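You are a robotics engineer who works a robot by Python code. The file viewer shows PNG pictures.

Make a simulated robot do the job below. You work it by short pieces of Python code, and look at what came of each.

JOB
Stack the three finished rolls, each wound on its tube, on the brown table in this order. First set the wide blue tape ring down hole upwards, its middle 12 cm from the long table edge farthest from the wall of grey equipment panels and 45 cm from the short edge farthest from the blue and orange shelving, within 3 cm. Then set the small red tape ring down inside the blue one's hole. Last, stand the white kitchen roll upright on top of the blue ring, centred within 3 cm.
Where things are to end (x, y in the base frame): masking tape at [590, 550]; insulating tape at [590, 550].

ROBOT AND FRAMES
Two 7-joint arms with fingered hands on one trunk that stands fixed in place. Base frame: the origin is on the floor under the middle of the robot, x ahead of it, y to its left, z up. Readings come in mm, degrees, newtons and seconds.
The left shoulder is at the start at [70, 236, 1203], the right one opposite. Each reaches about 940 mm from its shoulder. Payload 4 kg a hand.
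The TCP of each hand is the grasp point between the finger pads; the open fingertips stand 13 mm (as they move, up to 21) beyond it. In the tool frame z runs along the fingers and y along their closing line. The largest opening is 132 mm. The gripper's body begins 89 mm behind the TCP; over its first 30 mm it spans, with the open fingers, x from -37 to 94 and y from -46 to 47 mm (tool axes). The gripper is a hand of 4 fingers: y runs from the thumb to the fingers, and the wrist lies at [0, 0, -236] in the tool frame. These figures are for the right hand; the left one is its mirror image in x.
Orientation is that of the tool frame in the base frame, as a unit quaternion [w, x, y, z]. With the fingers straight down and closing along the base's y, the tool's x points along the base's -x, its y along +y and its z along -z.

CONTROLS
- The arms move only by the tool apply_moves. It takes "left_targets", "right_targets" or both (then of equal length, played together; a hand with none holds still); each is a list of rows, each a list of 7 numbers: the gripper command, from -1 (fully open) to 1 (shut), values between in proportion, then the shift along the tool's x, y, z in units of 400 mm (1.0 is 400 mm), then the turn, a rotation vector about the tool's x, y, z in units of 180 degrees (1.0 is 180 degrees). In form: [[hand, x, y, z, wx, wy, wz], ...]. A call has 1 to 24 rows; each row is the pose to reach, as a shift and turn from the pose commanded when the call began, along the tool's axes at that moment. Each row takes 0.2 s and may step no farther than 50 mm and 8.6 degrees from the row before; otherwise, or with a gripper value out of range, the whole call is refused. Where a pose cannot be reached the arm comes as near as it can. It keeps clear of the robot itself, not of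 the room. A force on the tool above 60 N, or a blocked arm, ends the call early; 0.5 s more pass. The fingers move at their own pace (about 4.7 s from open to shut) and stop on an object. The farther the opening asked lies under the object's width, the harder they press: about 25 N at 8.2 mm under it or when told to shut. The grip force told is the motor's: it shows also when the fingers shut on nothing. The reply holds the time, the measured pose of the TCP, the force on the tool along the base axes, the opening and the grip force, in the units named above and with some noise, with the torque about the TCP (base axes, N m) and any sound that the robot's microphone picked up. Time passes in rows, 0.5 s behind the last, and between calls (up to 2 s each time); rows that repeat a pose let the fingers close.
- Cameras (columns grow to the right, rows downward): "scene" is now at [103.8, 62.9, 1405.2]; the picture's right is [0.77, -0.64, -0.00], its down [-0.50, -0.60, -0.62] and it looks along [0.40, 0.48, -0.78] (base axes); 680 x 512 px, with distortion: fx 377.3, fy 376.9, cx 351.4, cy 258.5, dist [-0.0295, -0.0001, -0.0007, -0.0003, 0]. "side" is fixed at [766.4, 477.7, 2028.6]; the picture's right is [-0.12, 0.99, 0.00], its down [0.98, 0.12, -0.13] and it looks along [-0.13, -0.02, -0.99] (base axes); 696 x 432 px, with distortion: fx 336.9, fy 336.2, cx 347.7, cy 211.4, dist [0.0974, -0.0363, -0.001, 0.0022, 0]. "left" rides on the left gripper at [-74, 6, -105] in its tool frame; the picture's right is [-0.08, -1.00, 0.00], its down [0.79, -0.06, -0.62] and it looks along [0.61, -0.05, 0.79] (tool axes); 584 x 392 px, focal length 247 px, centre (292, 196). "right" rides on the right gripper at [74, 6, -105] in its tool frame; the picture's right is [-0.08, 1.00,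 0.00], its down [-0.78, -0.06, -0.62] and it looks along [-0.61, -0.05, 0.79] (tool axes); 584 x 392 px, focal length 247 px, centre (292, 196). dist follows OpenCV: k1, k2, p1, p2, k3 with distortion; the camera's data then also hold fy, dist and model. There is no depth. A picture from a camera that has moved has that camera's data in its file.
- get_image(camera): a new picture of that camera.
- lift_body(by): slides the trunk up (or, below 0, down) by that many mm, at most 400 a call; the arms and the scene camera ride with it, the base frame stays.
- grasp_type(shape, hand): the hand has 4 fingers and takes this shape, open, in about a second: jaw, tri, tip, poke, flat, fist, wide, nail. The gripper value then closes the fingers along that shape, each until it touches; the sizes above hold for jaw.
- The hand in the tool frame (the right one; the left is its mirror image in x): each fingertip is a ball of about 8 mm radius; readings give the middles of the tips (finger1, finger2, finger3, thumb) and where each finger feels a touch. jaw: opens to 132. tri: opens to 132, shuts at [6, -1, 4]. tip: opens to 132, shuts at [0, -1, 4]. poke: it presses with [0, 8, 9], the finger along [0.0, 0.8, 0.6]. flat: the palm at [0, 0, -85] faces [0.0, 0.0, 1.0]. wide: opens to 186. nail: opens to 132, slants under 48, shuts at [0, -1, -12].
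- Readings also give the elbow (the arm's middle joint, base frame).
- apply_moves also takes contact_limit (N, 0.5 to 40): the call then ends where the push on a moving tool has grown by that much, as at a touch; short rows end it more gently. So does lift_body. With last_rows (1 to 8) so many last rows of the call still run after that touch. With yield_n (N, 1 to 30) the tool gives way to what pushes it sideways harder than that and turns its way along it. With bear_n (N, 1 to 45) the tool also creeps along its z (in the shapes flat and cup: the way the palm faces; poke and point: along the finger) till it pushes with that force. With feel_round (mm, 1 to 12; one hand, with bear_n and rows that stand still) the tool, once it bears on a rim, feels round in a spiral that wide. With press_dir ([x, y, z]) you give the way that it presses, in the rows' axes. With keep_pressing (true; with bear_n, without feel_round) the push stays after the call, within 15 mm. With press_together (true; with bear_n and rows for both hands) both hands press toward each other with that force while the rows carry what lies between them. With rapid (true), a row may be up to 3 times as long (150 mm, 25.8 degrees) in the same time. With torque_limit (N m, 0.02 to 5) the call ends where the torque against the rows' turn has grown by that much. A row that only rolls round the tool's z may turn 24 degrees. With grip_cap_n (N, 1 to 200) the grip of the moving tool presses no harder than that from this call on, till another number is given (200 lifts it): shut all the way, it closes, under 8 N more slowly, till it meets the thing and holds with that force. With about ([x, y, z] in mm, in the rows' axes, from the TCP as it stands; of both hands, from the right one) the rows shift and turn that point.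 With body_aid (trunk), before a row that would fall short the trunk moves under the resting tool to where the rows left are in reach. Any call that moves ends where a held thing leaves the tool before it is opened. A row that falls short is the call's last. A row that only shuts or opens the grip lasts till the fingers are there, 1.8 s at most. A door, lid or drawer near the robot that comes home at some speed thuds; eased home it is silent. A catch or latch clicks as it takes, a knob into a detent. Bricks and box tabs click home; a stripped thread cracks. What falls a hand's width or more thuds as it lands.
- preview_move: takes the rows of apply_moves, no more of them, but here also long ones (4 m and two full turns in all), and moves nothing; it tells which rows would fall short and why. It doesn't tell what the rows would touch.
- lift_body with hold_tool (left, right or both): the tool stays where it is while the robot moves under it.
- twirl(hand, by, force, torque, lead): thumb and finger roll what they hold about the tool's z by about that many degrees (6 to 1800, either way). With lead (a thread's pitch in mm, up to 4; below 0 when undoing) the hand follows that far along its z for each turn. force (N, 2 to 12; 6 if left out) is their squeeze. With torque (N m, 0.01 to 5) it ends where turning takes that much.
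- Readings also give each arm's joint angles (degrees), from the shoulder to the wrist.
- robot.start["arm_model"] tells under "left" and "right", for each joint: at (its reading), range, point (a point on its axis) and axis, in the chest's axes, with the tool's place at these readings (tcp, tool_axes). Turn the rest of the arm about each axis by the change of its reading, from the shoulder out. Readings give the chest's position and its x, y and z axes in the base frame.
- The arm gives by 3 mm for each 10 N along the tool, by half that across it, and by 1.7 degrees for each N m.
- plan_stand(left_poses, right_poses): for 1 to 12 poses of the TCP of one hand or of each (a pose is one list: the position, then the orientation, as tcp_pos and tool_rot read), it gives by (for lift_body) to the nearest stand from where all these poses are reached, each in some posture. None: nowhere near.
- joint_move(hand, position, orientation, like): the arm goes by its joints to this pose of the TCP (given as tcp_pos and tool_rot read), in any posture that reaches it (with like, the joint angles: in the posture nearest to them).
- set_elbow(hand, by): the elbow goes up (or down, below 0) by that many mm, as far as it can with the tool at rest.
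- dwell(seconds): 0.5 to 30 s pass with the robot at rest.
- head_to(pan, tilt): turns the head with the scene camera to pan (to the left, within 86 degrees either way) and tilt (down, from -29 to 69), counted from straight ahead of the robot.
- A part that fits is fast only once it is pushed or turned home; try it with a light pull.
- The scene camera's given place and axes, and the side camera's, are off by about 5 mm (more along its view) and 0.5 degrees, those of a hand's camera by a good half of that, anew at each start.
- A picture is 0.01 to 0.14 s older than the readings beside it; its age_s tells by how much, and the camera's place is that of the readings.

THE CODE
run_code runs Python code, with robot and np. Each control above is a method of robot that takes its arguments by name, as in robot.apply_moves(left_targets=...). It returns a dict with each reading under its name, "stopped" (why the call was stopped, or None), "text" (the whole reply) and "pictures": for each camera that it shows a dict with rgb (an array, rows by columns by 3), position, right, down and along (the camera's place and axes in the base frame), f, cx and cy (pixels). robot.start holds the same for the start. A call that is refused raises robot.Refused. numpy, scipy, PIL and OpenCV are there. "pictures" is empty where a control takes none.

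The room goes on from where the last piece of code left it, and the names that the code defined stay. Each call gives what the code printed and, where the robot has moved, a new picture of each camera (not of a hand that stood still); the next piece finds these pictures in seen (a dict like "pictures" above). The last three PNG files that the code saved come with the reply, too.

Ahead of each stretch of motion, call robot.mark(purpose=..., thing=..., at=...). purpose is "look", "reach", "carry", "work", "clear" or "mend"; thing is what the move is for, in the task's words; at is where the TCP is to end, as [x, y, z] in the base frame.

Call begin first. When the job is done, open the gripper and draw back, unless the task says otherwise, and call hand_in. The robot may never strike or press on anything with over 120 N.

Request:
begin()

```text
The code runs in /workdir/runs/start0.
t: 0.0
left_tcp_pos: [324.8, 417.6, 990.7]
left_tool_rot: [-0.002, -0.001, 1.0, -0.001]
left_force: [-0.2, -0.2, 1.4]
left_ft_torque: [-0.02, -0.01, 0.01]
left_opening: 131.5
left_gripper_force: 0.0
left_shape: jaw
left_fingertips: [[-23.6, 74.1, 4.9], [-0.2, 73.2, 5.2], [23.6, 74.4, 5.4], [-0.6, -75.4, 3.7]]
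left_joint angles: [9.2, 125.0, -9.9, 137.1, -63.9, 23.4, -133.4]
left_elbow: [68.2, 521.4, 1403.3]
right_tcp_pos: [558.4, 47.1, 1003.7]
right_tool_rot: [0.0, 0.0, 1.0, -0.001]
right_force: [0.0, 0.2, -0.1]
right_ft_torque: [0.0, -0.01, 0.02]
right_opening: 131.7
right_gripper_force: 0.2
right_shape: jaw
right_fingertips: [[23.0, 74.0, 4.9], [0.6, 75.0, 5.0], [-23.5, 73.8, 5.4], [0.3, -75.5, 4.2]]
right_joint angles: [116.2, -2.3, -110.5, 73.3, -77.2, 31.1, 74.4]
right_elbow: [383.1, -190.6, 1346.8]
trunk travel left (down, up): [-682.0, 258.0]
chest position: [2.8, 2.7, 1204.0]
chest axes: [[1.0, 0.0004, -0.0029], [-0.0004, 1.0, -0.0019], [0.0029, 0.0019, 1.0]]
head pan, tilt: [50.4, 51.2]
at 0 s; pictures: scene, right, left, side
```

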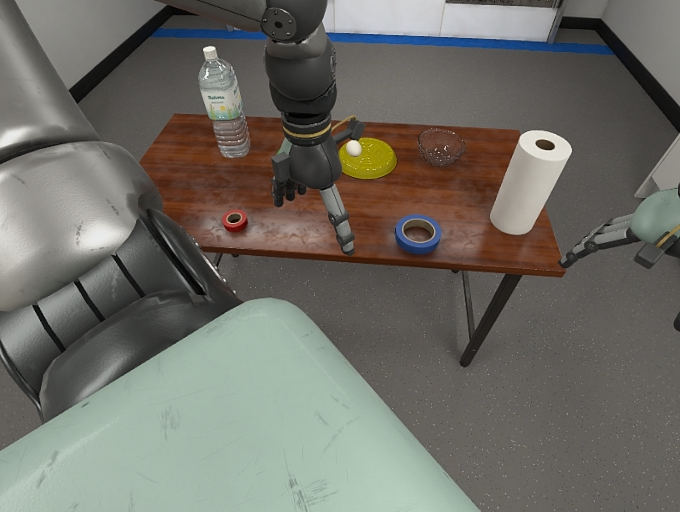

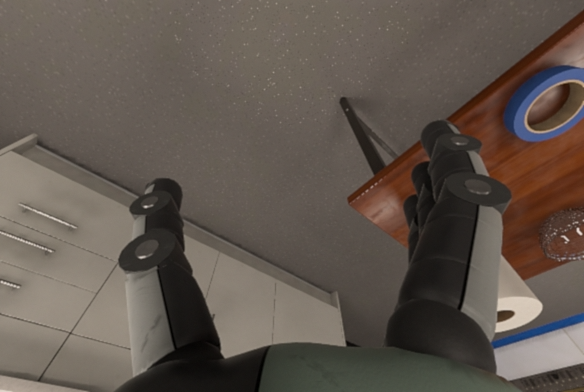

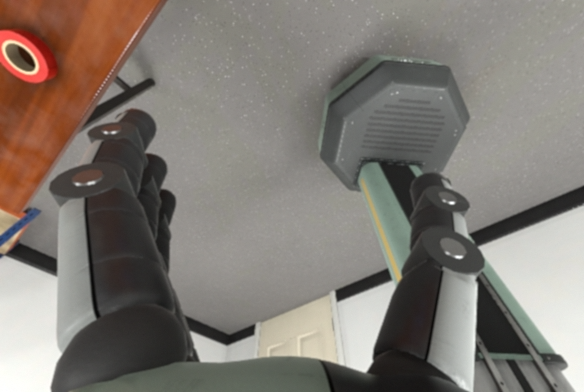

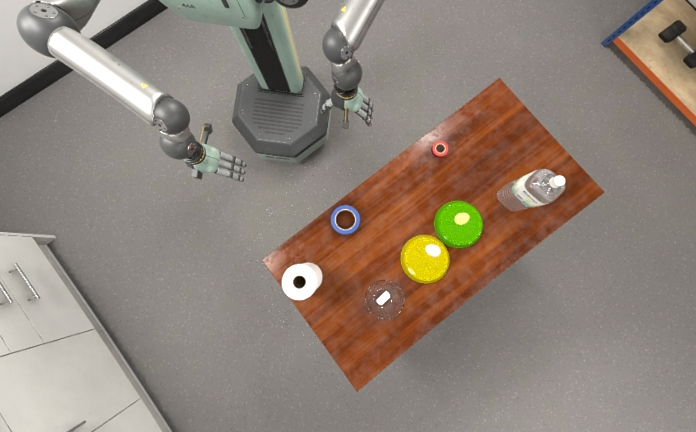

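```python
import cv2, numpy as np
from PIL import Image
S=robot.start
print(S.keys())
for k,v in S['pictures'].items():
    print(k,{a:(b if a!='rgb' else b.shape) for a,b in v.items()})
print(S['arm_model'])
def save(name,rgb,box=None,s=3):
    im=Image.fromarray(rgb)
    if box: im=im.crop(box)
    im=im.resize((int(im.width*s),int(im.height*s)),Image.BICUBIC)
    im.save(name)
P0=S['pictures']
save('a.png',P0['scene']['rgb'],(120,20,600,320),3)
save('b.png',P0['side']['rgb'],(240,60,620,400),3.5)
```

```text
dict_keys(['stopped', 'text', 't', 'left_tcp_pos', 'left_tool_rot', 'left_force', 'left_ft_torque', 'left_opening', 'left_gripper_force', 'left_shape', 'left_fingertips', 'left_joint angles', 'left_elbow', 'right_tcp_pos', 'right_tool_rot', 'right_force', 'right_ft_torque', 'right_opening', 'right_gripper_force', 'right_shape', 'right_fingertips', 'right_joint angles', 'right_elbow', 'trunk travel left (down, up)', 'chest position', 'chest axes', 'head pan, tilt', 'pictures', 'arm_model'])
scene {'position': array([ 103.8,   62.9, 1405.2]), 'right': array([ 0.7713, -0.6365, -0.001 ]), 'down': array([-0.4979, -0.6024, -0.6239]), 'along': array([ 0.3965,  0.4817, -0.7815]), 'f': 377.3, 'cx': 351.4, 'cy': 258.5, 'fy': 376.9, 'dist': array([-0.0295, -0.0001, -0.0007, -0.0003,  0.    ]), 'model': 'radial', 'age_s': 0.045, 'rgb': (512, 680, 3)}
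right {'position': array([ 485.4,   52.6, 1110.1]), 'right': array([ 0.077 ,  0.997 , -0.0031]), 'down': array([ 0.7861, -0.0588,  0.6153]), 'along': array([ 0.6134, -0.0498, -0.7882]), 'f': 247.4, 'cx': 292.0, 'cy': 196.0, 'age_s': 0.056, 'rgb': (392, 584, 3)}
left {'position': array([ 400.4,  424. , 1094.9]), 'right': array([ 0.0781, -0.9969,  0.0021]), 'down': array([-0.7842, -0.06  ,  0.6176]), 'along': array([-0.6157, -0.0498, -0.7864]), 'f': 247.4, 'cx': 292.0, 'cy': 196.0, 'age_s': 0.042, 'rgb': (392, 584, 3)}
side {'position': array([ 766.4,  477.7, 2028.6]), 'right': array([-0.1219,  0.9925,  0.    ]), 'down': array([ 0.9843,  0.1209, -0.1284]), 'along': array([-0.1274, -0.0156, -0.9917]), 'f': 336.9, 'cx': 347.7, 'cy': 211.4, 'fy': 336.2, 'dist': array([ 0.0974, -0.0363, -0.001 ,  0.0022,  0.    ]), 'model': 'radial', 'age_s': 0.093, 'rgb': (432, 696, 3)}
{'left': {'at': [9.18, 125.03, -9.91, 137.05, -63.91, 23.41, -133.37], 'range': [[-66.0, 170.0], [-23.0, 147.0], [-147.0, 147.0], [2.0, 144.0], [-84.0, 84.0], [-115.0, 115.0], [-172.0, 172.0]], 'point': [[66.5, 160.0, 0.8], [66.5, 233.2, 0.9], [56.8, 318.4, 60.1], [65.4, 520.4, 198.8], [295.3, 391.3, 99.0], [318.3, 412.9, 27.2], [318.5, 413.1, -27.8]], 'axis': [[0.0, -1.0, -0.0019], [0.9867, -0.0003, 0.1624], [0.0932, -0.8178, -0.5679], [-0.0389, 0.567, -0.8228], [-0.6647, -0.6295, -0.4024], [-0.6872, 0.7265, -0.0013], [-0.0049, -0.0028, 1.0]], 'slides': [False, False, False, False, False, False, False], 'tcp': [319.4, 413.6, -209.2], 'tool_axes': [[-1.0, -0.0006, -0.0049], [-0.0007, 1.0, 0.0028], [0.0049, 0.0028, -1.0]]}, 'right': {'at': [116.2, -2.32, -110.45, 73.31, -77.18, 31.09, 74.4], 'range': [[-66.0, 170.0], [-23.0, 147.0], [-147.0, 147.0], [2.0, 144.0], [-84.0, 84.0], [-115.0, 115.0], [-172.0, 172.0]],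 'point': [[66.5, -164.5, 0.2], [66.5, -237.8, 0.0], [159.8, -233.7, 46.3], [381.3, -194.6, 143.9], [511.7, 52.7, 107.8], [551.0, 42.0, 40.8], [551.2, 42.1, -14.2]], 'axis': [[0.0, -1.0, -0.0019], [0.4441, 0.0017, -0.896], [0.8953, 0.0396, 0.4438], [-0.4288, 0.3476, 0.8339], [0.8227, -0.2311, 0.5193], [0.2688, 0.9632, 0.0029], [0.0042, 0.0019, -1.0]], 'slides': [False, False, False, False, False, False, False], 'tcp': [552.0, 42.4, -195.6], 'tool_axes': [[-1.0, -0.0002, -0.0042], [-0.0002, 1.0, 0.0019], [0.0042, 0.0019, -1.0]]}}
at 0 s; pictures: a.png, b.png
```

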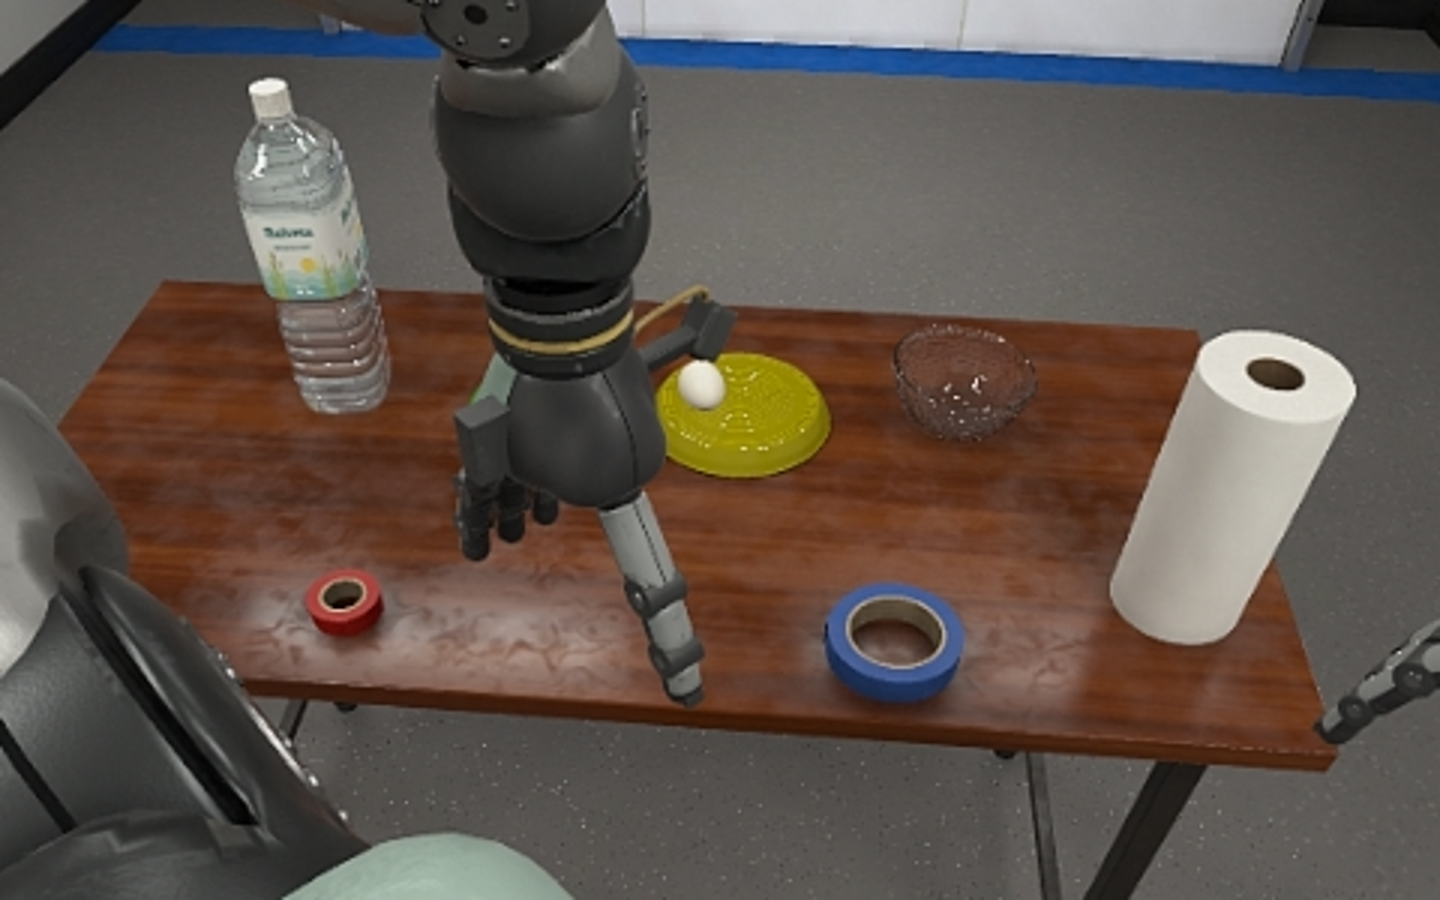

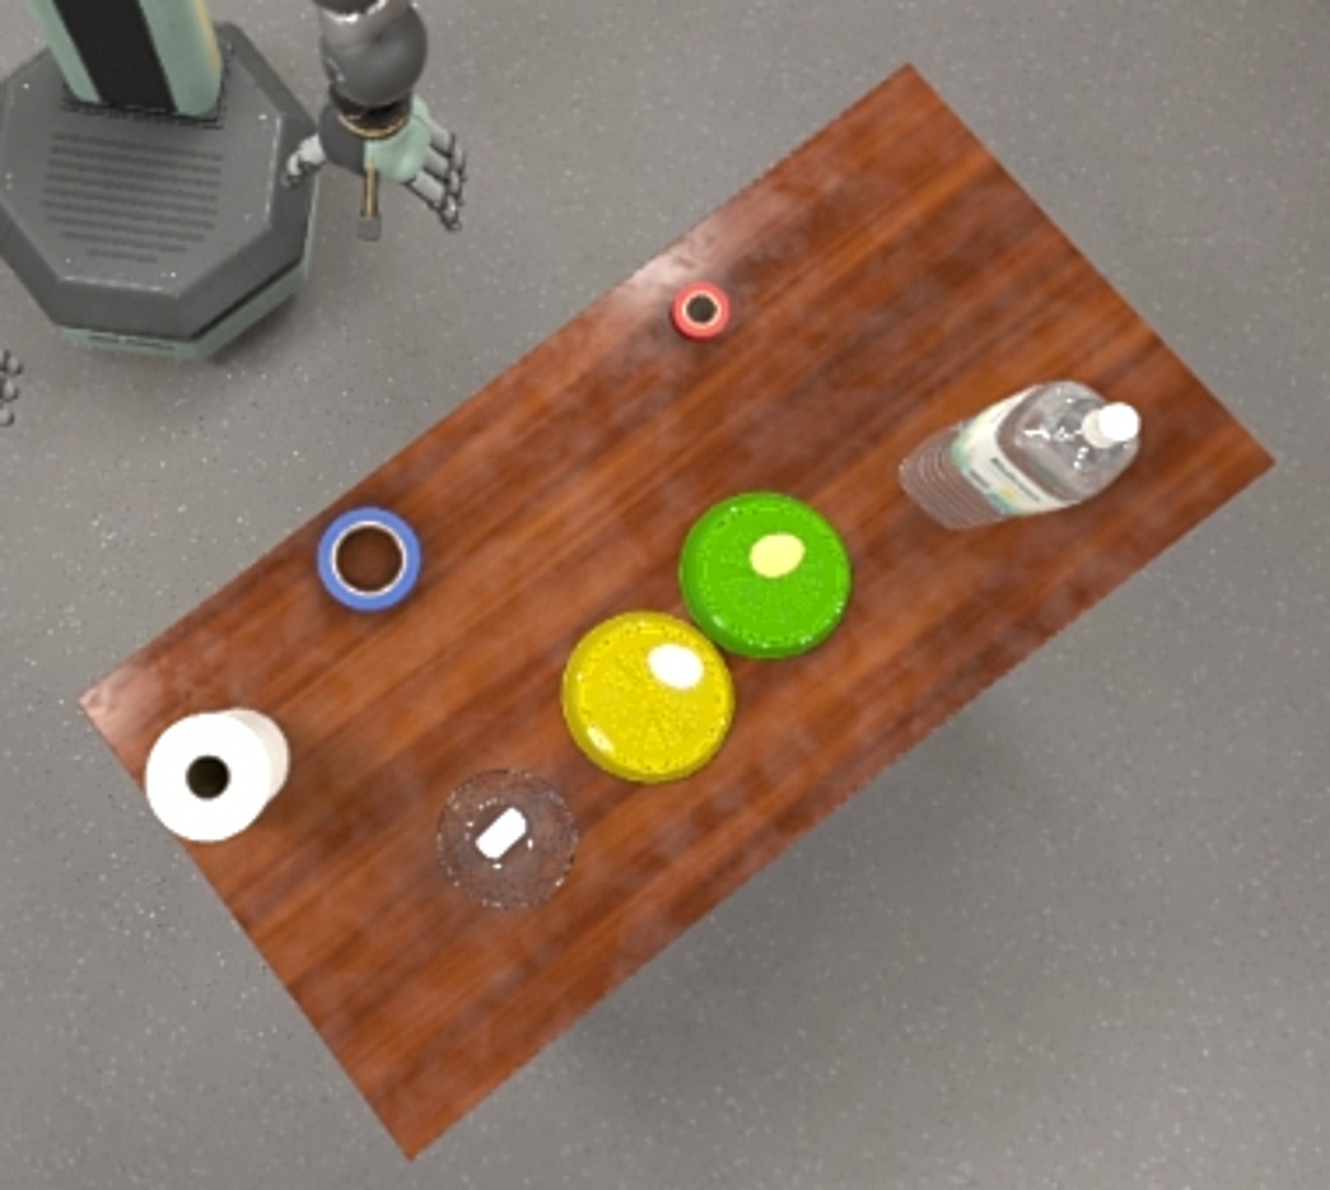

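```python
from scipy.spatial.transform import Rotation as Rot
from scipy.optimize import least_squares
def KD(c):
    K=np.array([[c['f'],0,c['cx']],[0,c.get('fy',c['f']),c['cy']],[0,0,1.]])
    D=np.array(c.get('dist',np.zeros(5)),float)
    return K,D
def RC(c): return np.array([c['right'],c['down'],c['along']],float)
def ray(c,u,v):
    K,D=KD(c)
    n=cv2.undistortPointsIter(np.array([[[u,v]]],float),K,D,None,None,(3,100,1e-10))[0,0]
    d=RC(c).T@np.array([n[0],n[1],1.]); return np.array(c['position'],float),d/np.linalg.norm(d)
def proj(c,P):
    K,D=KD(c); P=np.atleast_2d(np.array(P,float))
    X=(P-np.array(c['position']))@RC(c).T
    return cv2.projectPoints(X,np.zeros(3),np.zeros(3),K,D)[0][:,0,:]
def onz(c,u,v,z):
    o,d=ray(c,u,v); return o+d*(z-o[2])/d[2]
def tri(obs):
    A=np.zeros((3,3));b=np.zeros(3)
    rs=[ray(*o) for o in obs]
    for o,d in rs:
        M=np.eye(3)-np.outer(d,d);A+=M;b+=M@o
    p=np.linalg.solve(A,b)
    return p,[round(float(np.linalg.norm(np.cross(p-o,d))),1) for o,d in rs]
sc,sd,rc,lc=P0['scene'],P0['side'],P0['right'],P0['left']
A=lambda x,y:((x+.5)/3-.5+120,(y+.5)/3-.5+20)
B=lambda x,y:((x+.5)/3.5-.5+240,(y+.5)/3.5-.5+60)
np.set_printoptions(precision=1,suppress=True)
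for n,a,b in [('near right corner',(1337,753),(78,702)),('far right',(1196,331),(412,1160)),('far left',(163,281),(1277,462)),('blue top',(895,630),(368,559)),('red top',(343,594),(701,309)),('roll top',(1276,374),(207,777)),('cap',(269,88),(1119,421))]:
    print(n,tri([(sc,*A(*a)),(sd,*B(*b))]))
save('a.png',rc['rgb'],(330,0,584,360),4)
save('b.png',lc['rgb'],(0,0,200,200),5)
save('c.png',sc['rgb'],(380,110,600,290),6)
```

```text
near right corner (array([826.5, 149. , 699.3]), [0.6, 0.6])
far right (array([1251.1,  572. ,  691.5]), [0.2, 0.2])
far left (array([ 400.6, 1429.7,  685.8]), [4.3, 4.3])
blue top (array([632.1, 448.7, 725.3]), [1.2, 1.2])
red top (array([303.8, 786.9, 716.6]), [4.3, 4.3])
roll top (array([868.8, 333.3, 928.7]), [0.3, 0.3])
cap (array([ 465.4, 1079.8,  997.1]), [4.8, 4.8])
at 0 s; pictures: a.png, b.png, c.png
```

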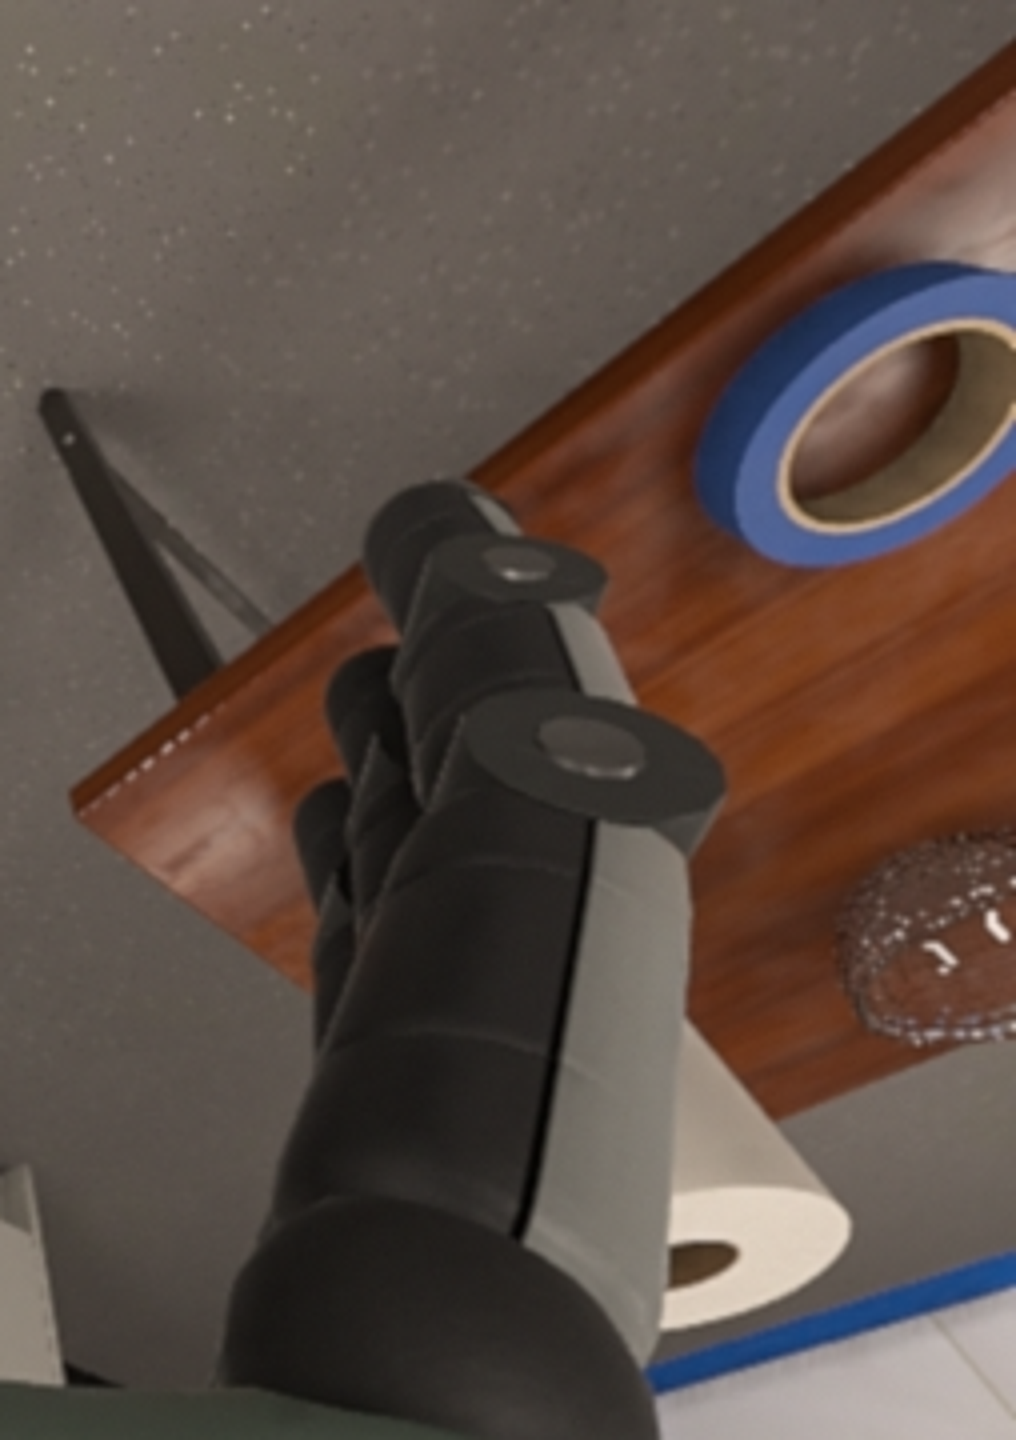

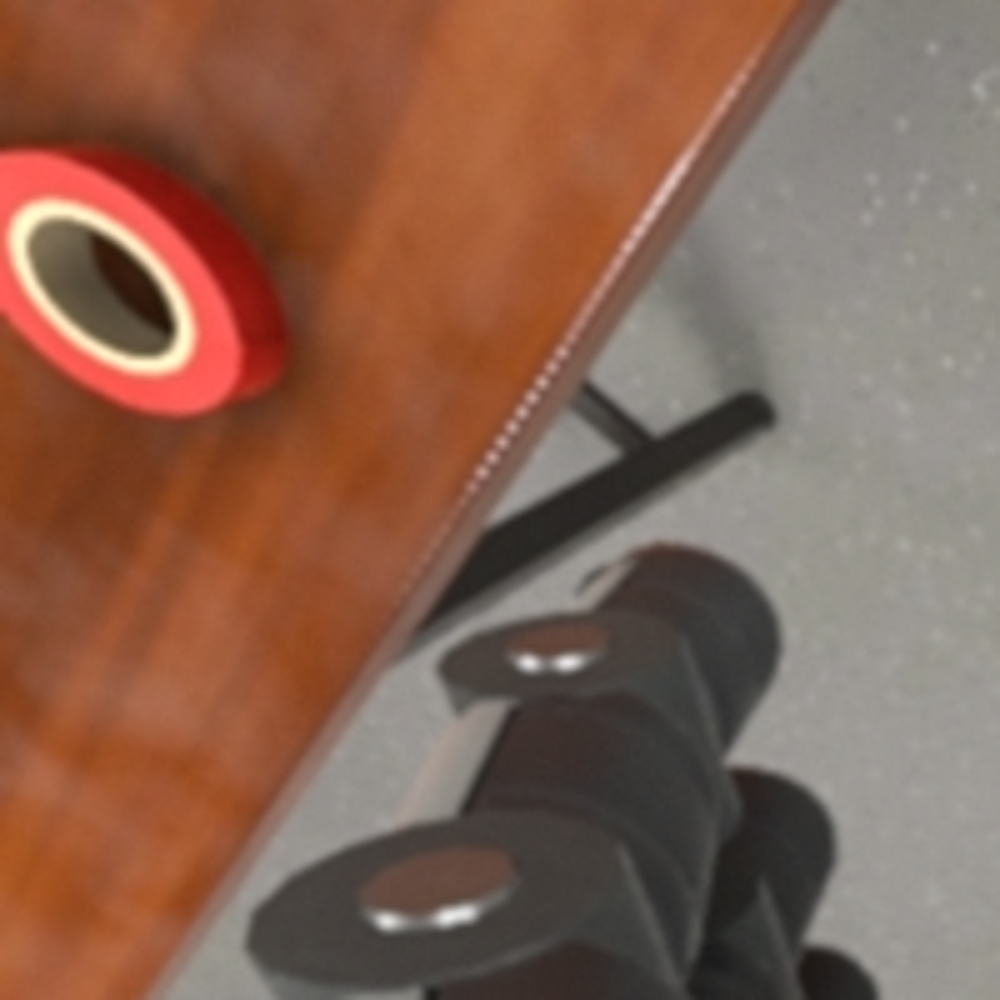

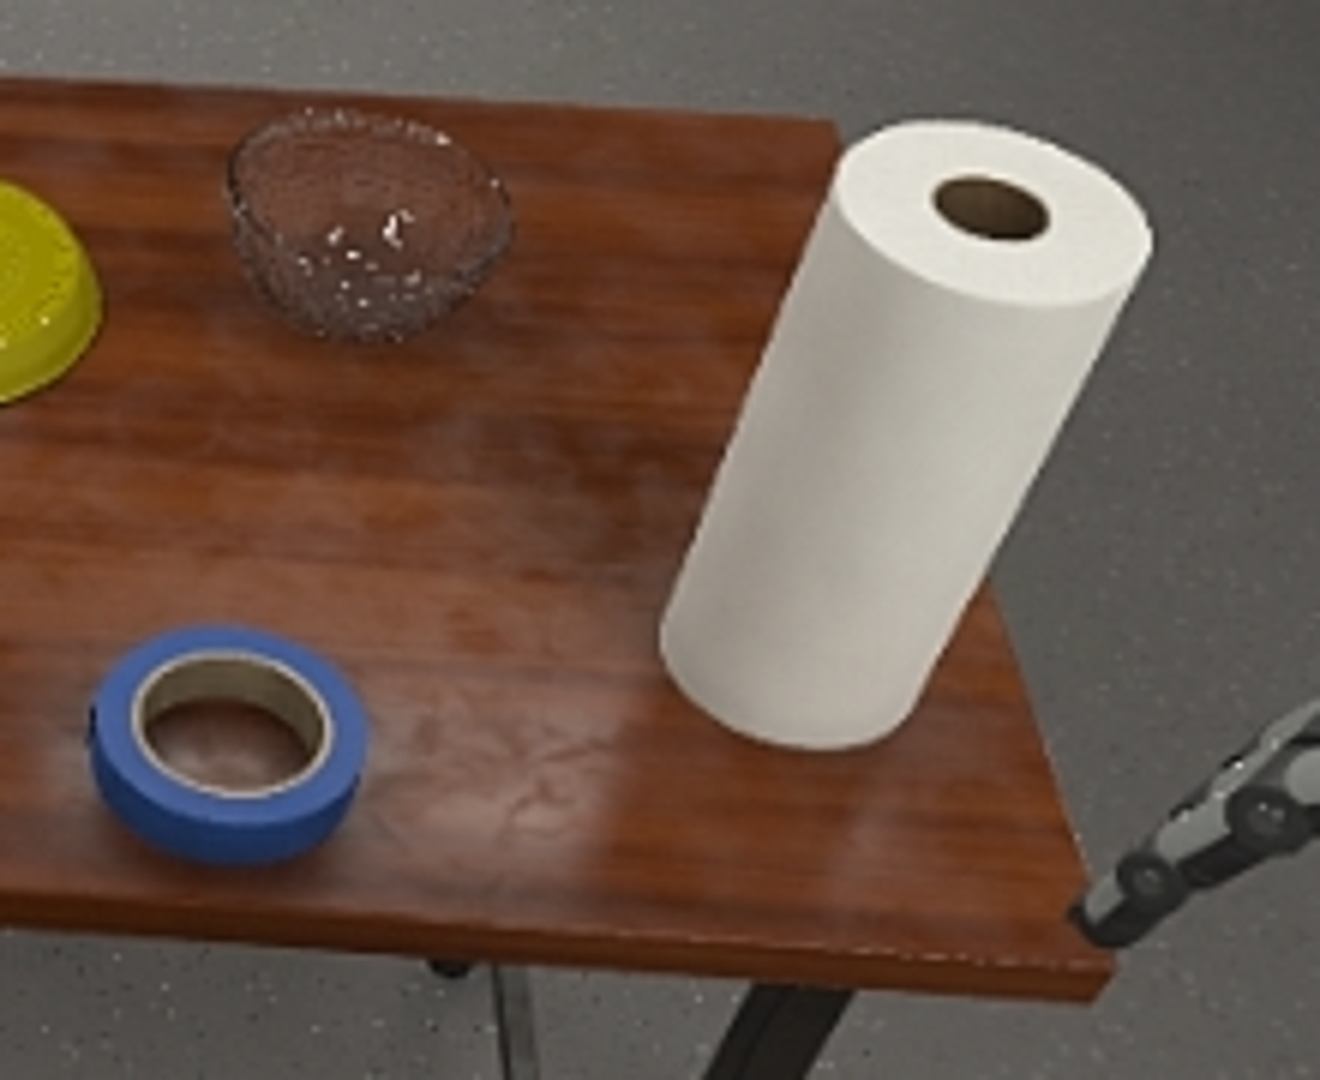

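```python
def avg(cam,n=5):
    ims=[]
    for i in range(n):
        r=robot.get_image(camera=cam); c=r['pictures'][cam]; ims.append(c['rgb'].astype(float))
    c=dict(c); c['rgb']=np.clip(np.mean(ims,0),0,255).astype(np.uint8); return c
sc1,sd1,rc1,lc1=[avg(k,3) for k in ('scene','side','right','left')]
for c in (sc1,sd1,rc1,lc1): print(c['position'],c['along']*1000)
def crop(c,box,s):
    im=Image.fromarray(c['rgb']).crop(box); return im.resize((int(im.width*s),int(im.height*s)),Image.BICUBIC)
def mosaic(ims,name,cols=2):
    w=max(i.width for i in ims);h=max(i.height for i in ims);rows=(len(ims)+cols-1)//cols
    M=Image.new('RGB',(w*cols,h*rows))
    for k,i in enumerate(ims): M.paste(i,((k%cols)*w,(k//cols)*h))
    M.save(name)
mosaic([crop(sc1,(215,200,255,240),15),crop(sd1,(420,128,460,168),15),crop(lc1,(0,25,60,85),10)],'a.png')
mosaic([crop(sc1,(388,203,448,263),10),crop(sd1,(325,200,365,240),15),crop(rc1,(484,55,584,155),6)],'b.png')
```

```text
[ 103.8   62.9 1405.2] [ 396.5  481.7 -781.5]
[ 766.4  477.7 2028.6] [-127.4  -15.6 -991.7]
[ 485.4   52.6 1110.1] [ 613.4  -49.8 -788.2]
[ 400.4  424.  1094.9] [-615.7  -49.8 -786.4]
at 0 s; pictures: a.png, b.png
```

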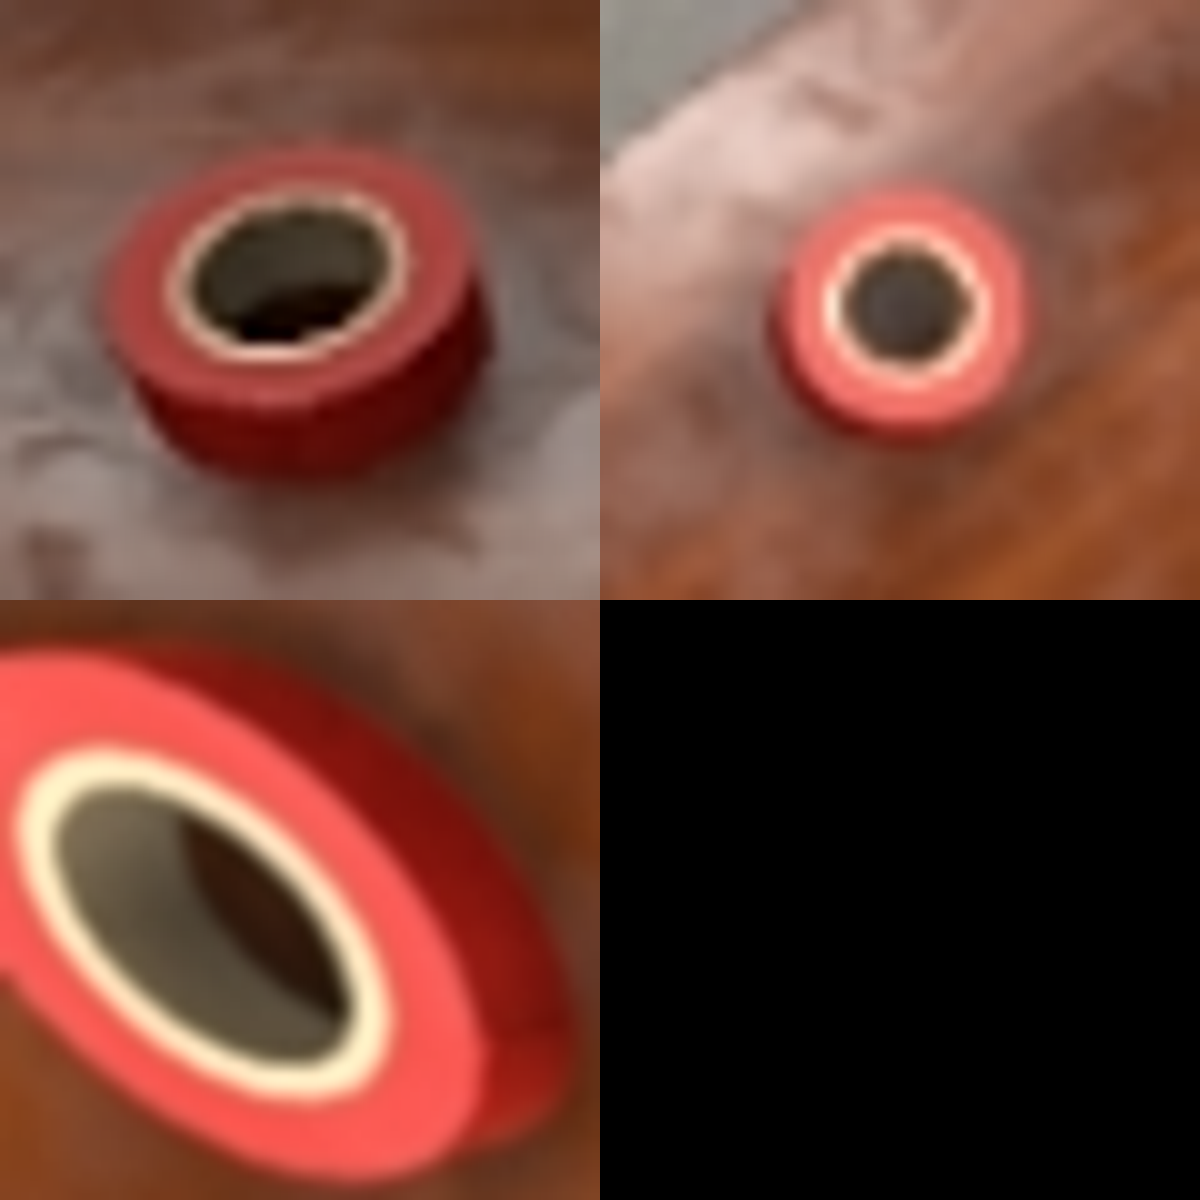

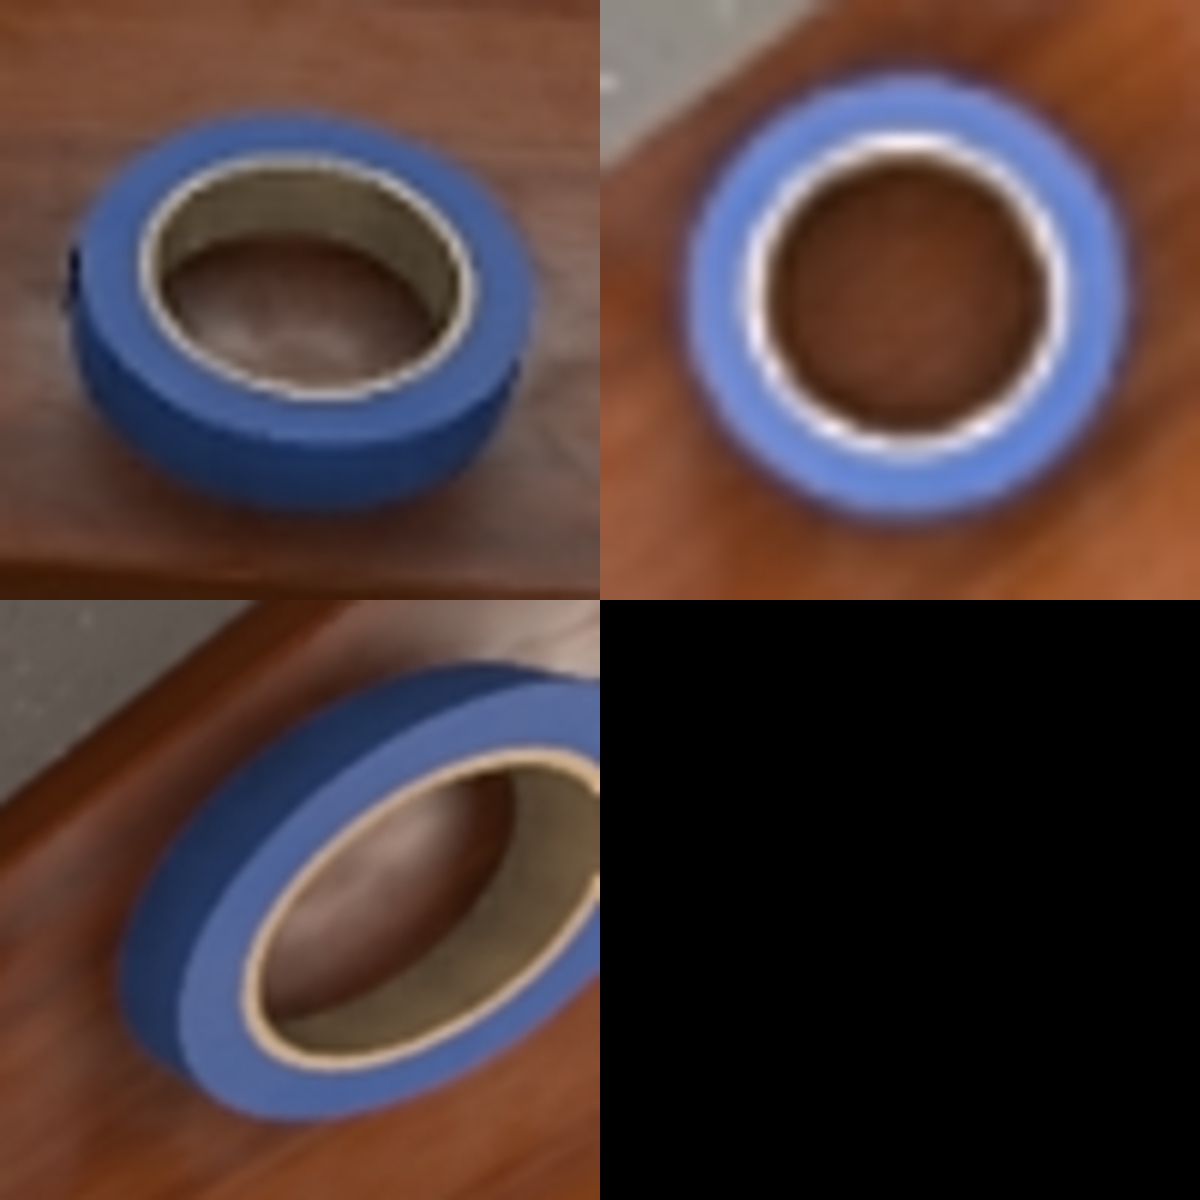

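```python
def M(box,s,off=(0,0)): return lambda pts:[((x-off[0]+.5)/s-.5+box[0],(y-off[1]+.5)/s-.5+box[1]) for x,y in pts]
rS=M((215,200),15); rD=M((420,128),15,(600,0)); rL=M((0,25),10,(0,600))
bS=M((388,203),10); bD=M((325,200),15,(600,0)); bR=M((484,55),6,(0,600))
cS=M((380,110),6); aR=M((330,0),4); aL=M((0,0),5); aS=M((120,20),3); aD=M((240,60),3.5)
# (camera name, camera, object, which radius, level, points)
OBS=[('scene',sc1,'r','o',1,rS([(105,295),(160,200),(310,146),(430,180),(477,250),(420,350),(270,406),(150,378)])),
('scene',sc1,'r','i',1,rS([(190,288),(300,205),(391,262),(280,343)])),
('scene',sc1,'r','o',0,rS([(300,482),(200,465),(420,445),(487,360)])),
('scene',sc1,'r','i',0,rS([(320,286),(260,305)])),
('side',sd1,'r','o',1,rD([(785,305),(908,186),(1031,308),(908,428)])),
('side',sd1,'r','i',1,rD([(843,305),(908,242),(973,306),(908,368)])),
('left',lc1,'r','o',1,rL([(60,650),(200,692),(330,785),(440,920),(486,1060),(450,1155),(370,1181),(230,1150),(100,1068),(10,978)])),
('left',lc1,'r','i',1,rL([(55,850),(120,783),(230,822),(320,915),(356,1010),(295,1066),(190,1028),(100,945)])),
('left',lc1,'r','o',0,rL([(330,702),(450,800),(540,925),(577,1040)])),
('left',lc1,'r','i',0,rL([(182,840),(220,915),(280,978),(335,1012)])),
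('scene',sc1,'b','o',1,bS([(80,270),(130,170),(290,112),(450,160),(534,290),(480,400),(320,442),(150,385)])),
('scene',sc1,'b','i',1,bS([(157,265),(300,167),(459,285),(315,386)])),
('scene',sc1,'b','o',0,bS([(310,514),(160,465),(450,475)])),
('scene',sc1,'b','i',0,bS([(290,231),(200,253),(400,275)])),
('side',sd1,'b','o',1,bD([(684,296),(906,69),(1132,296),(908,521)])),
('side',sd1,'b','i',1,bD([(765,296),(906,152),(1049,296),(906,437)])),
('right',rc1,'b','o',1,bR([(180,1020),(220,900),(320,785),(430,712),(550,680),(215,1095),(300,1122),(430,1090),(560,998)])),
('right',rc1,'b','i',1,bR([(261,990),(300,895),(400,803),(520,761),(590,790),(570,920),(470,1008),(340,1056)])),
('right',rc1,'b','o',0,bR([(118,980),(160,860),(260,750),(370,685),(470,660)])),
('right',rc1,'b','i',0,bR([(516,810),(480,900),(400,975),(300,1017)])),
('scene',sc1,'k','o',1,cS([(833,185),(940,120),(1070,150),(1153,240),(1040,305),(900,265)])),
('scene',sc1,'k','o',0,cS([(662,650),(720,722),(820,749),(890,730)])),
('scene',sc1,'k','i',1,cS([(934,200),(980,175),(1050,217),(1005,240)])),
('side',sd1,'k','o',1,aD([(146,778),(207,840),(207,713),(269,777)])),
('side',sd1,'k','i',1,aD([(186,777),(208,755),(230,777),(208,799)])),
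('right',rc1,'k','o',1,aR([(852,1222),(770,1187),(690,1192),(780,1295),(680,1326)])),
('right',rc1,'k','i',1,aR([(740,1252),(700,1240),(680,1285)])),
]
# table edges: 0 near,1 far,2 right short,3 left short
EDG=[('scene',sc1,0,cS([(1115,962),(700,935),(100,897)])),('scene',sc1,2,cS([(1115,962),(835,122),(1010,640)])),
('scene',sc1,1,cS([(835,122),(100,80)])+aS([(163,281)])),('scene',sc1,3,aS([(163,281),(62,425)])),('scene',sc1,0,aS([(260,680)])),
('side',sd1,0,aD([(78,702),(909,62)])),('side',sd1,1,aD([(412,1160),(1277,462)])),('side',sd1,2,aD([(78,702),(412,1160)])),('side',sd1,3,aD([(909,62),(1277,462)])),
('right',rc1,0,aR([(76,815),(220,706),(940,130)])),('right',rc1,2,aR([(76,815),(300,988)])),('right',rc1,1,aR([(780,1120),(960,1053)])),
('left',lc1,0,aL([(750,68),(640,235),(475,480)]))]
CN=['scene','side','left','right']
def corr(c,p):
    c=dict(c); R=RC(c); c['position']=np.array(c['position'])+R.T@p[:3]
    R2=Rot.from_rotvec(np.radians(p[3:6])).as_matrix()@R
    c['right'],c['down'],c['along']=R2; return c
def unpack(x):
    cam={n:x[6*i:6*i+6] for i,n in enumerate(CN)}
    T=x[24:30]; ob={n:x[30+5*i:35+5*i] for i,n in enumerate('rbk')}
    for i,n in enumerate(EXTRA): ob[n]=np.r_[x[45+2*i:47+2*i],ob[n[0]][2:]]
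    return cam,T,ob
EXTRA=[]; PTS=[]; ZT=None
def res(x):
    cam,T,ob=unpack(x); r=[]
    for n,c,o,w,l,pts in OBS:
        c=corr(c,cam[n]); X,Y,ro,ri,h=ob[o]; rad=ro if w=='o' else ri; z=T[2]+l*h
        for u,v in pts:
            f=lambda u,v:np.linalg.norm(onz(c,u,v,z)[:2]-[X,Y])-rad
            e=f(u,v); g=np.hypot(f(u+.3,v)-e,f(u,v+.3)-e)/.3; r.append(e/g/.4)
    a=np.radians(T[3]); ex=np.array([np.cos(a),np.sin(a)]); ey=np.array([-np.sin(a),np.cos(a)])
    for n,c,k,pts in EDG:
        c=corr(c,cam[n])
        for u,v in pts:
            def f(u,v):
                p=onz(c,u,v,T[2])[:2]-T[:2]
                return [p@ex,p@ex-T[4],p@ey,p@ey-T[5]][k]
            e=f(u,v); g=np.hypot(f(u+.3,v)-e,f(u,v+.3)-e)/.3; r.append(e/g/.6)
    for n,c,P,uv,s in PTS: r+=list((proj(corr(c,cam[n]),P)[0]-uv)/s)
    if ZT is not None: r.append((T[2]-ZT)/1.0)
    for n in CN:
        k=1 if n in('scene','side') else .6
        r+=list(cam[n]/(k*np.array([3.5,3.5,6,.35,.35,.35])))
    return np.array(r)
x0=np.r_[np.zeros(24),826,149,697,45,600,1200, 304,787,31,16,20, 632,449,57,37,30, 869,333,52,18,230]
sol=least_squares(res,x0); cam,T,ob=unpack(sol.x)
np.set_printoptions(precision=2,suppress=True)
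print(sol.cost,len(sol.fun)); print(cam,T,ob,sep='\n')
print(np.sqrt(np.diag(np.linalg.inv(sol.jac.T@sol.jac)))[24:])
a=np.radians(T[3]); print('target',T[:2]+120*np.array([np.cos(a),np.sin(a)])+450*np.array([-np.sin(a),np.cos(a)]))
```

```text
79.87126798632649 188
{'scene': array([ 1.32,  1.98, -0.64, -0.29,  0.01, -0.14]), 'side': array([1.81, 4.59, 2.36, 0.32, 0.07, 0.17]), 'left': array([ 0.61,  1.03, -2.06,  0.13,  0.08,  0.1 ]), 'right': array([ 0.48, -1.14, -1.48, -0.29, -0.01, -0.08])}
[ 835.52  148.07  693.53   45.07  601.85 1202.24]
{'r': array([310.48, 791.12,  31.93,  16.65,  18.32]), 'b': array([642.33, 452.43,  56.63,  37.45,  24.73]), 'k': array([879.41, 336.08,  56.04,  20.09, 231.33])}
[3.18 2.01 3.84 0.16 3.63 6.85 2.23 3.87 0.31 0.22 0.38 2.22 2.36 0.36
 0.28 0.4  3.04 2.13 0.41 0.36 1.53]
target [601.68 550.84]
at 0 s; pictures: none, as the robot has not moved
```

```python
from scipy.spatial.transform import Slerp
from scipy.interpolate import BSpline
def Rq(q): return Rot.from_quat([q[1],q[2],q[3],q[0]])
def qR(R): q=R.as_quat(); return [float(q[3]),float(q[0]),float(q[1]),float(q[2])]
DOWN=Rot.from_matrix(np.diag([-1.,1,-1]))
def ori(yaw,lift=0,roll=0):
    # yaw about base z; lift: fingers raised from straight down toward ahead; roll>0: finger side up
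    return Rot.from_euler('z',yaw,degrees=True)*Rot.from_euler('y',-lift,degrees=True)*Rot.from_euler('x',roll,degrees=True)*DOWN
G=lambda op:float(np.clip(1-op/66.,-1,1))
last=S; gcur=-1.
def pose(): return np.array(last['left_tcp_pos'],float),Rq(last['left_tool_rot'])
def torows(ps,Rs,gs):
    p0,R0=pose()
    return [[float(g)]+[float(a) for a in R0.inv().apply(p-p0)/400]+[float(a) for a in (R0.inv()*R).as_rotvec()/np.pi] for p,R,g in zip(ps,Rs,gs)]
def path(ctrl,R1=None,g=None,n=None,step=36,rw=(0,1),gw=(0,0)):
    p0,R0=pose(); R1=R0 if R1 is None else R1; g=gcur if g is None else g
    C=np.array([p0]+[np.array(c,float) for c in ctrl]); k=min(3,len(C)-1)
    t=np.r_[np.zeros(k),np.linspace(0,1,len(C)-k+1),np.ones(k)]
    Q=BSpline(t,C,k)(np.linspace(0,1,400)); L=np.r_[0,np.cumsum(np.linalg.norm(np.diff(Q,axis=0),axis=1))]
    ang=np.degrees((R0.inv()*R1).magnitude())
    if n is None: n=int(max(3,np.ceil(max(L[-1]/step,ang/7/(rw[1]-rw[0]))*1.34)))
    tt=np.linspace(0,1,1001); v=np.minimum(1,np.minimum(tt,1-tt)/.25); s=np.cumsum(v); s/=s[-1]
    ss=np.interp(np.arange(1,n+1)/n,tt,s); sl=Slerp([0,1],Rot.concatenate([R0,R1]))
    ps=[np.array([np.interp(a*L[-1],L,Q[:,i]) for i in range(3)]) for a in ss]
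    w=lambda a,W: 1. if a>=W[1] else float(np.clip((a-W[0])/max(W[1]-W[0],1e-6),0,1))
    Rs=[sl(w(a,rw)) for a in ss]; gs=[gcur+(g-gcur)*w(a,gw) for a in ss]
    return ps,Rs,gs
def show(r):
    for k in r:
        if k in('t','stopped','chest position') or k.startswith('left') or 'sound' in k: print(k,r[k])
def run(P,**kw):
    global last,gcur
    rows=torows(*P); last=robot.apply_moves(left_targets=rows,**kw); gcur=rows[-1][0]; show(last); return last
for nm,p,R in [('blue',(640,452,717),ori(0)),('tgt',(593,551,717),ori(5)),('red',(310,815,717),ori(25)),('redtgt',(593,572,730),ori(5,0,14)),('roll',(878,336,875),ori(7,50)),('rolltgt',(593,551,900),ori(30,50))]:
    print(nm,robot.plan_stand(left_poses=[list(p)+qR(R)])['text'])
Pth=path([(560,443,960),(639,452,880),(639,452,790)],ori(0))
print(len(Pth[0]),robot.preview_move(left_targets=torows(*Pth))['text'])
seq=[((639,452,790),ori(0)),((640,452,717),ori(0)),((593,551,717),ori(5)),((593,551,790),ori(5)),((300,815,790),ori(25)),((300,815,717),ori(25)),((593,572,780),ori(5,0,14)),((593,572,730),ori(5,0,14)),((600,520,850),ori(5,15)),((780,325,957),ori(7,50)),((878,336,875),ori(7,50)),((878,336,930),ori(7,50)),((593,551,930),ori(30,50)),((593,551,900),ori(30,50)),((500,497,990),ori(30,50))]
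print(robot.preview_move(left_targets=torows([np.array(s[0],float) for s in seq],[s[1] for s in seq],[-1]*len(seq))))
```

```text
blue by: -200.0
tgt by: -200.0
red by: -200.0
redtgt by: -200.0
roll by: -100.0
rolltgt by: 0.0
16 left hand would fall short: row 13, 14, 15, 16 (row 13: joint 1, 2 at its end (1 is at the shoulder); short by 20.0 mm and 0.0 degrees; another posture of the arm reaches the last pose; with body_aid the robot looks for a place from which the rows are in reach)
left fingertips at the last pose, as now bent (base frame): [[662.0, 525.0, 787.0], [639.0, 525.0, 787.0], [616.0, 525.0, 787.0], [639.0, 375.0, 788.0]]
{'stopped': None, 'text': 'left hand would fall short: row 1, 2, 3, 4, 5, 6, 7, 8, 9, 11, 12, 13 (row 1: joint 1, 2 at its end (1 is at the shoulder); short by 42.0 mm and 0.0 degrees; another posture of the arm reaches the last pose; with body_aid the robot looks for a place from which the rows are in reach)\nleft fingertips at the last pose, as now bent (base frame): [[479.0, 569.0, 1006.0], [466.0, 562.0, 988.0], [453.0, 554.0, 970.0], [540.0, 431.0, 989.0]]', 'left hand would fall short': 'row 1, 2, 3, 4, 5, 6, 7, 8, 9, 11, 12, 13 (row 1: joint 1, 2 at its end (1 is at the shoulder); short by 42.0 mm and 0.0 degrees; another posture of the arm reaches the last pose; with body_aid the robot looks for a place from which the rows are in reach)', 'left fingertips at the last pose, as now bent (base frame)': [[479.0, 569.0, 1006.0], [466.0, 562.0, 988.0], [453.0, 554.0, 970.0], [540.0, 431.0, 989.0]], 'pictures': {}}
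at 0 s; pictures: scene, side
```

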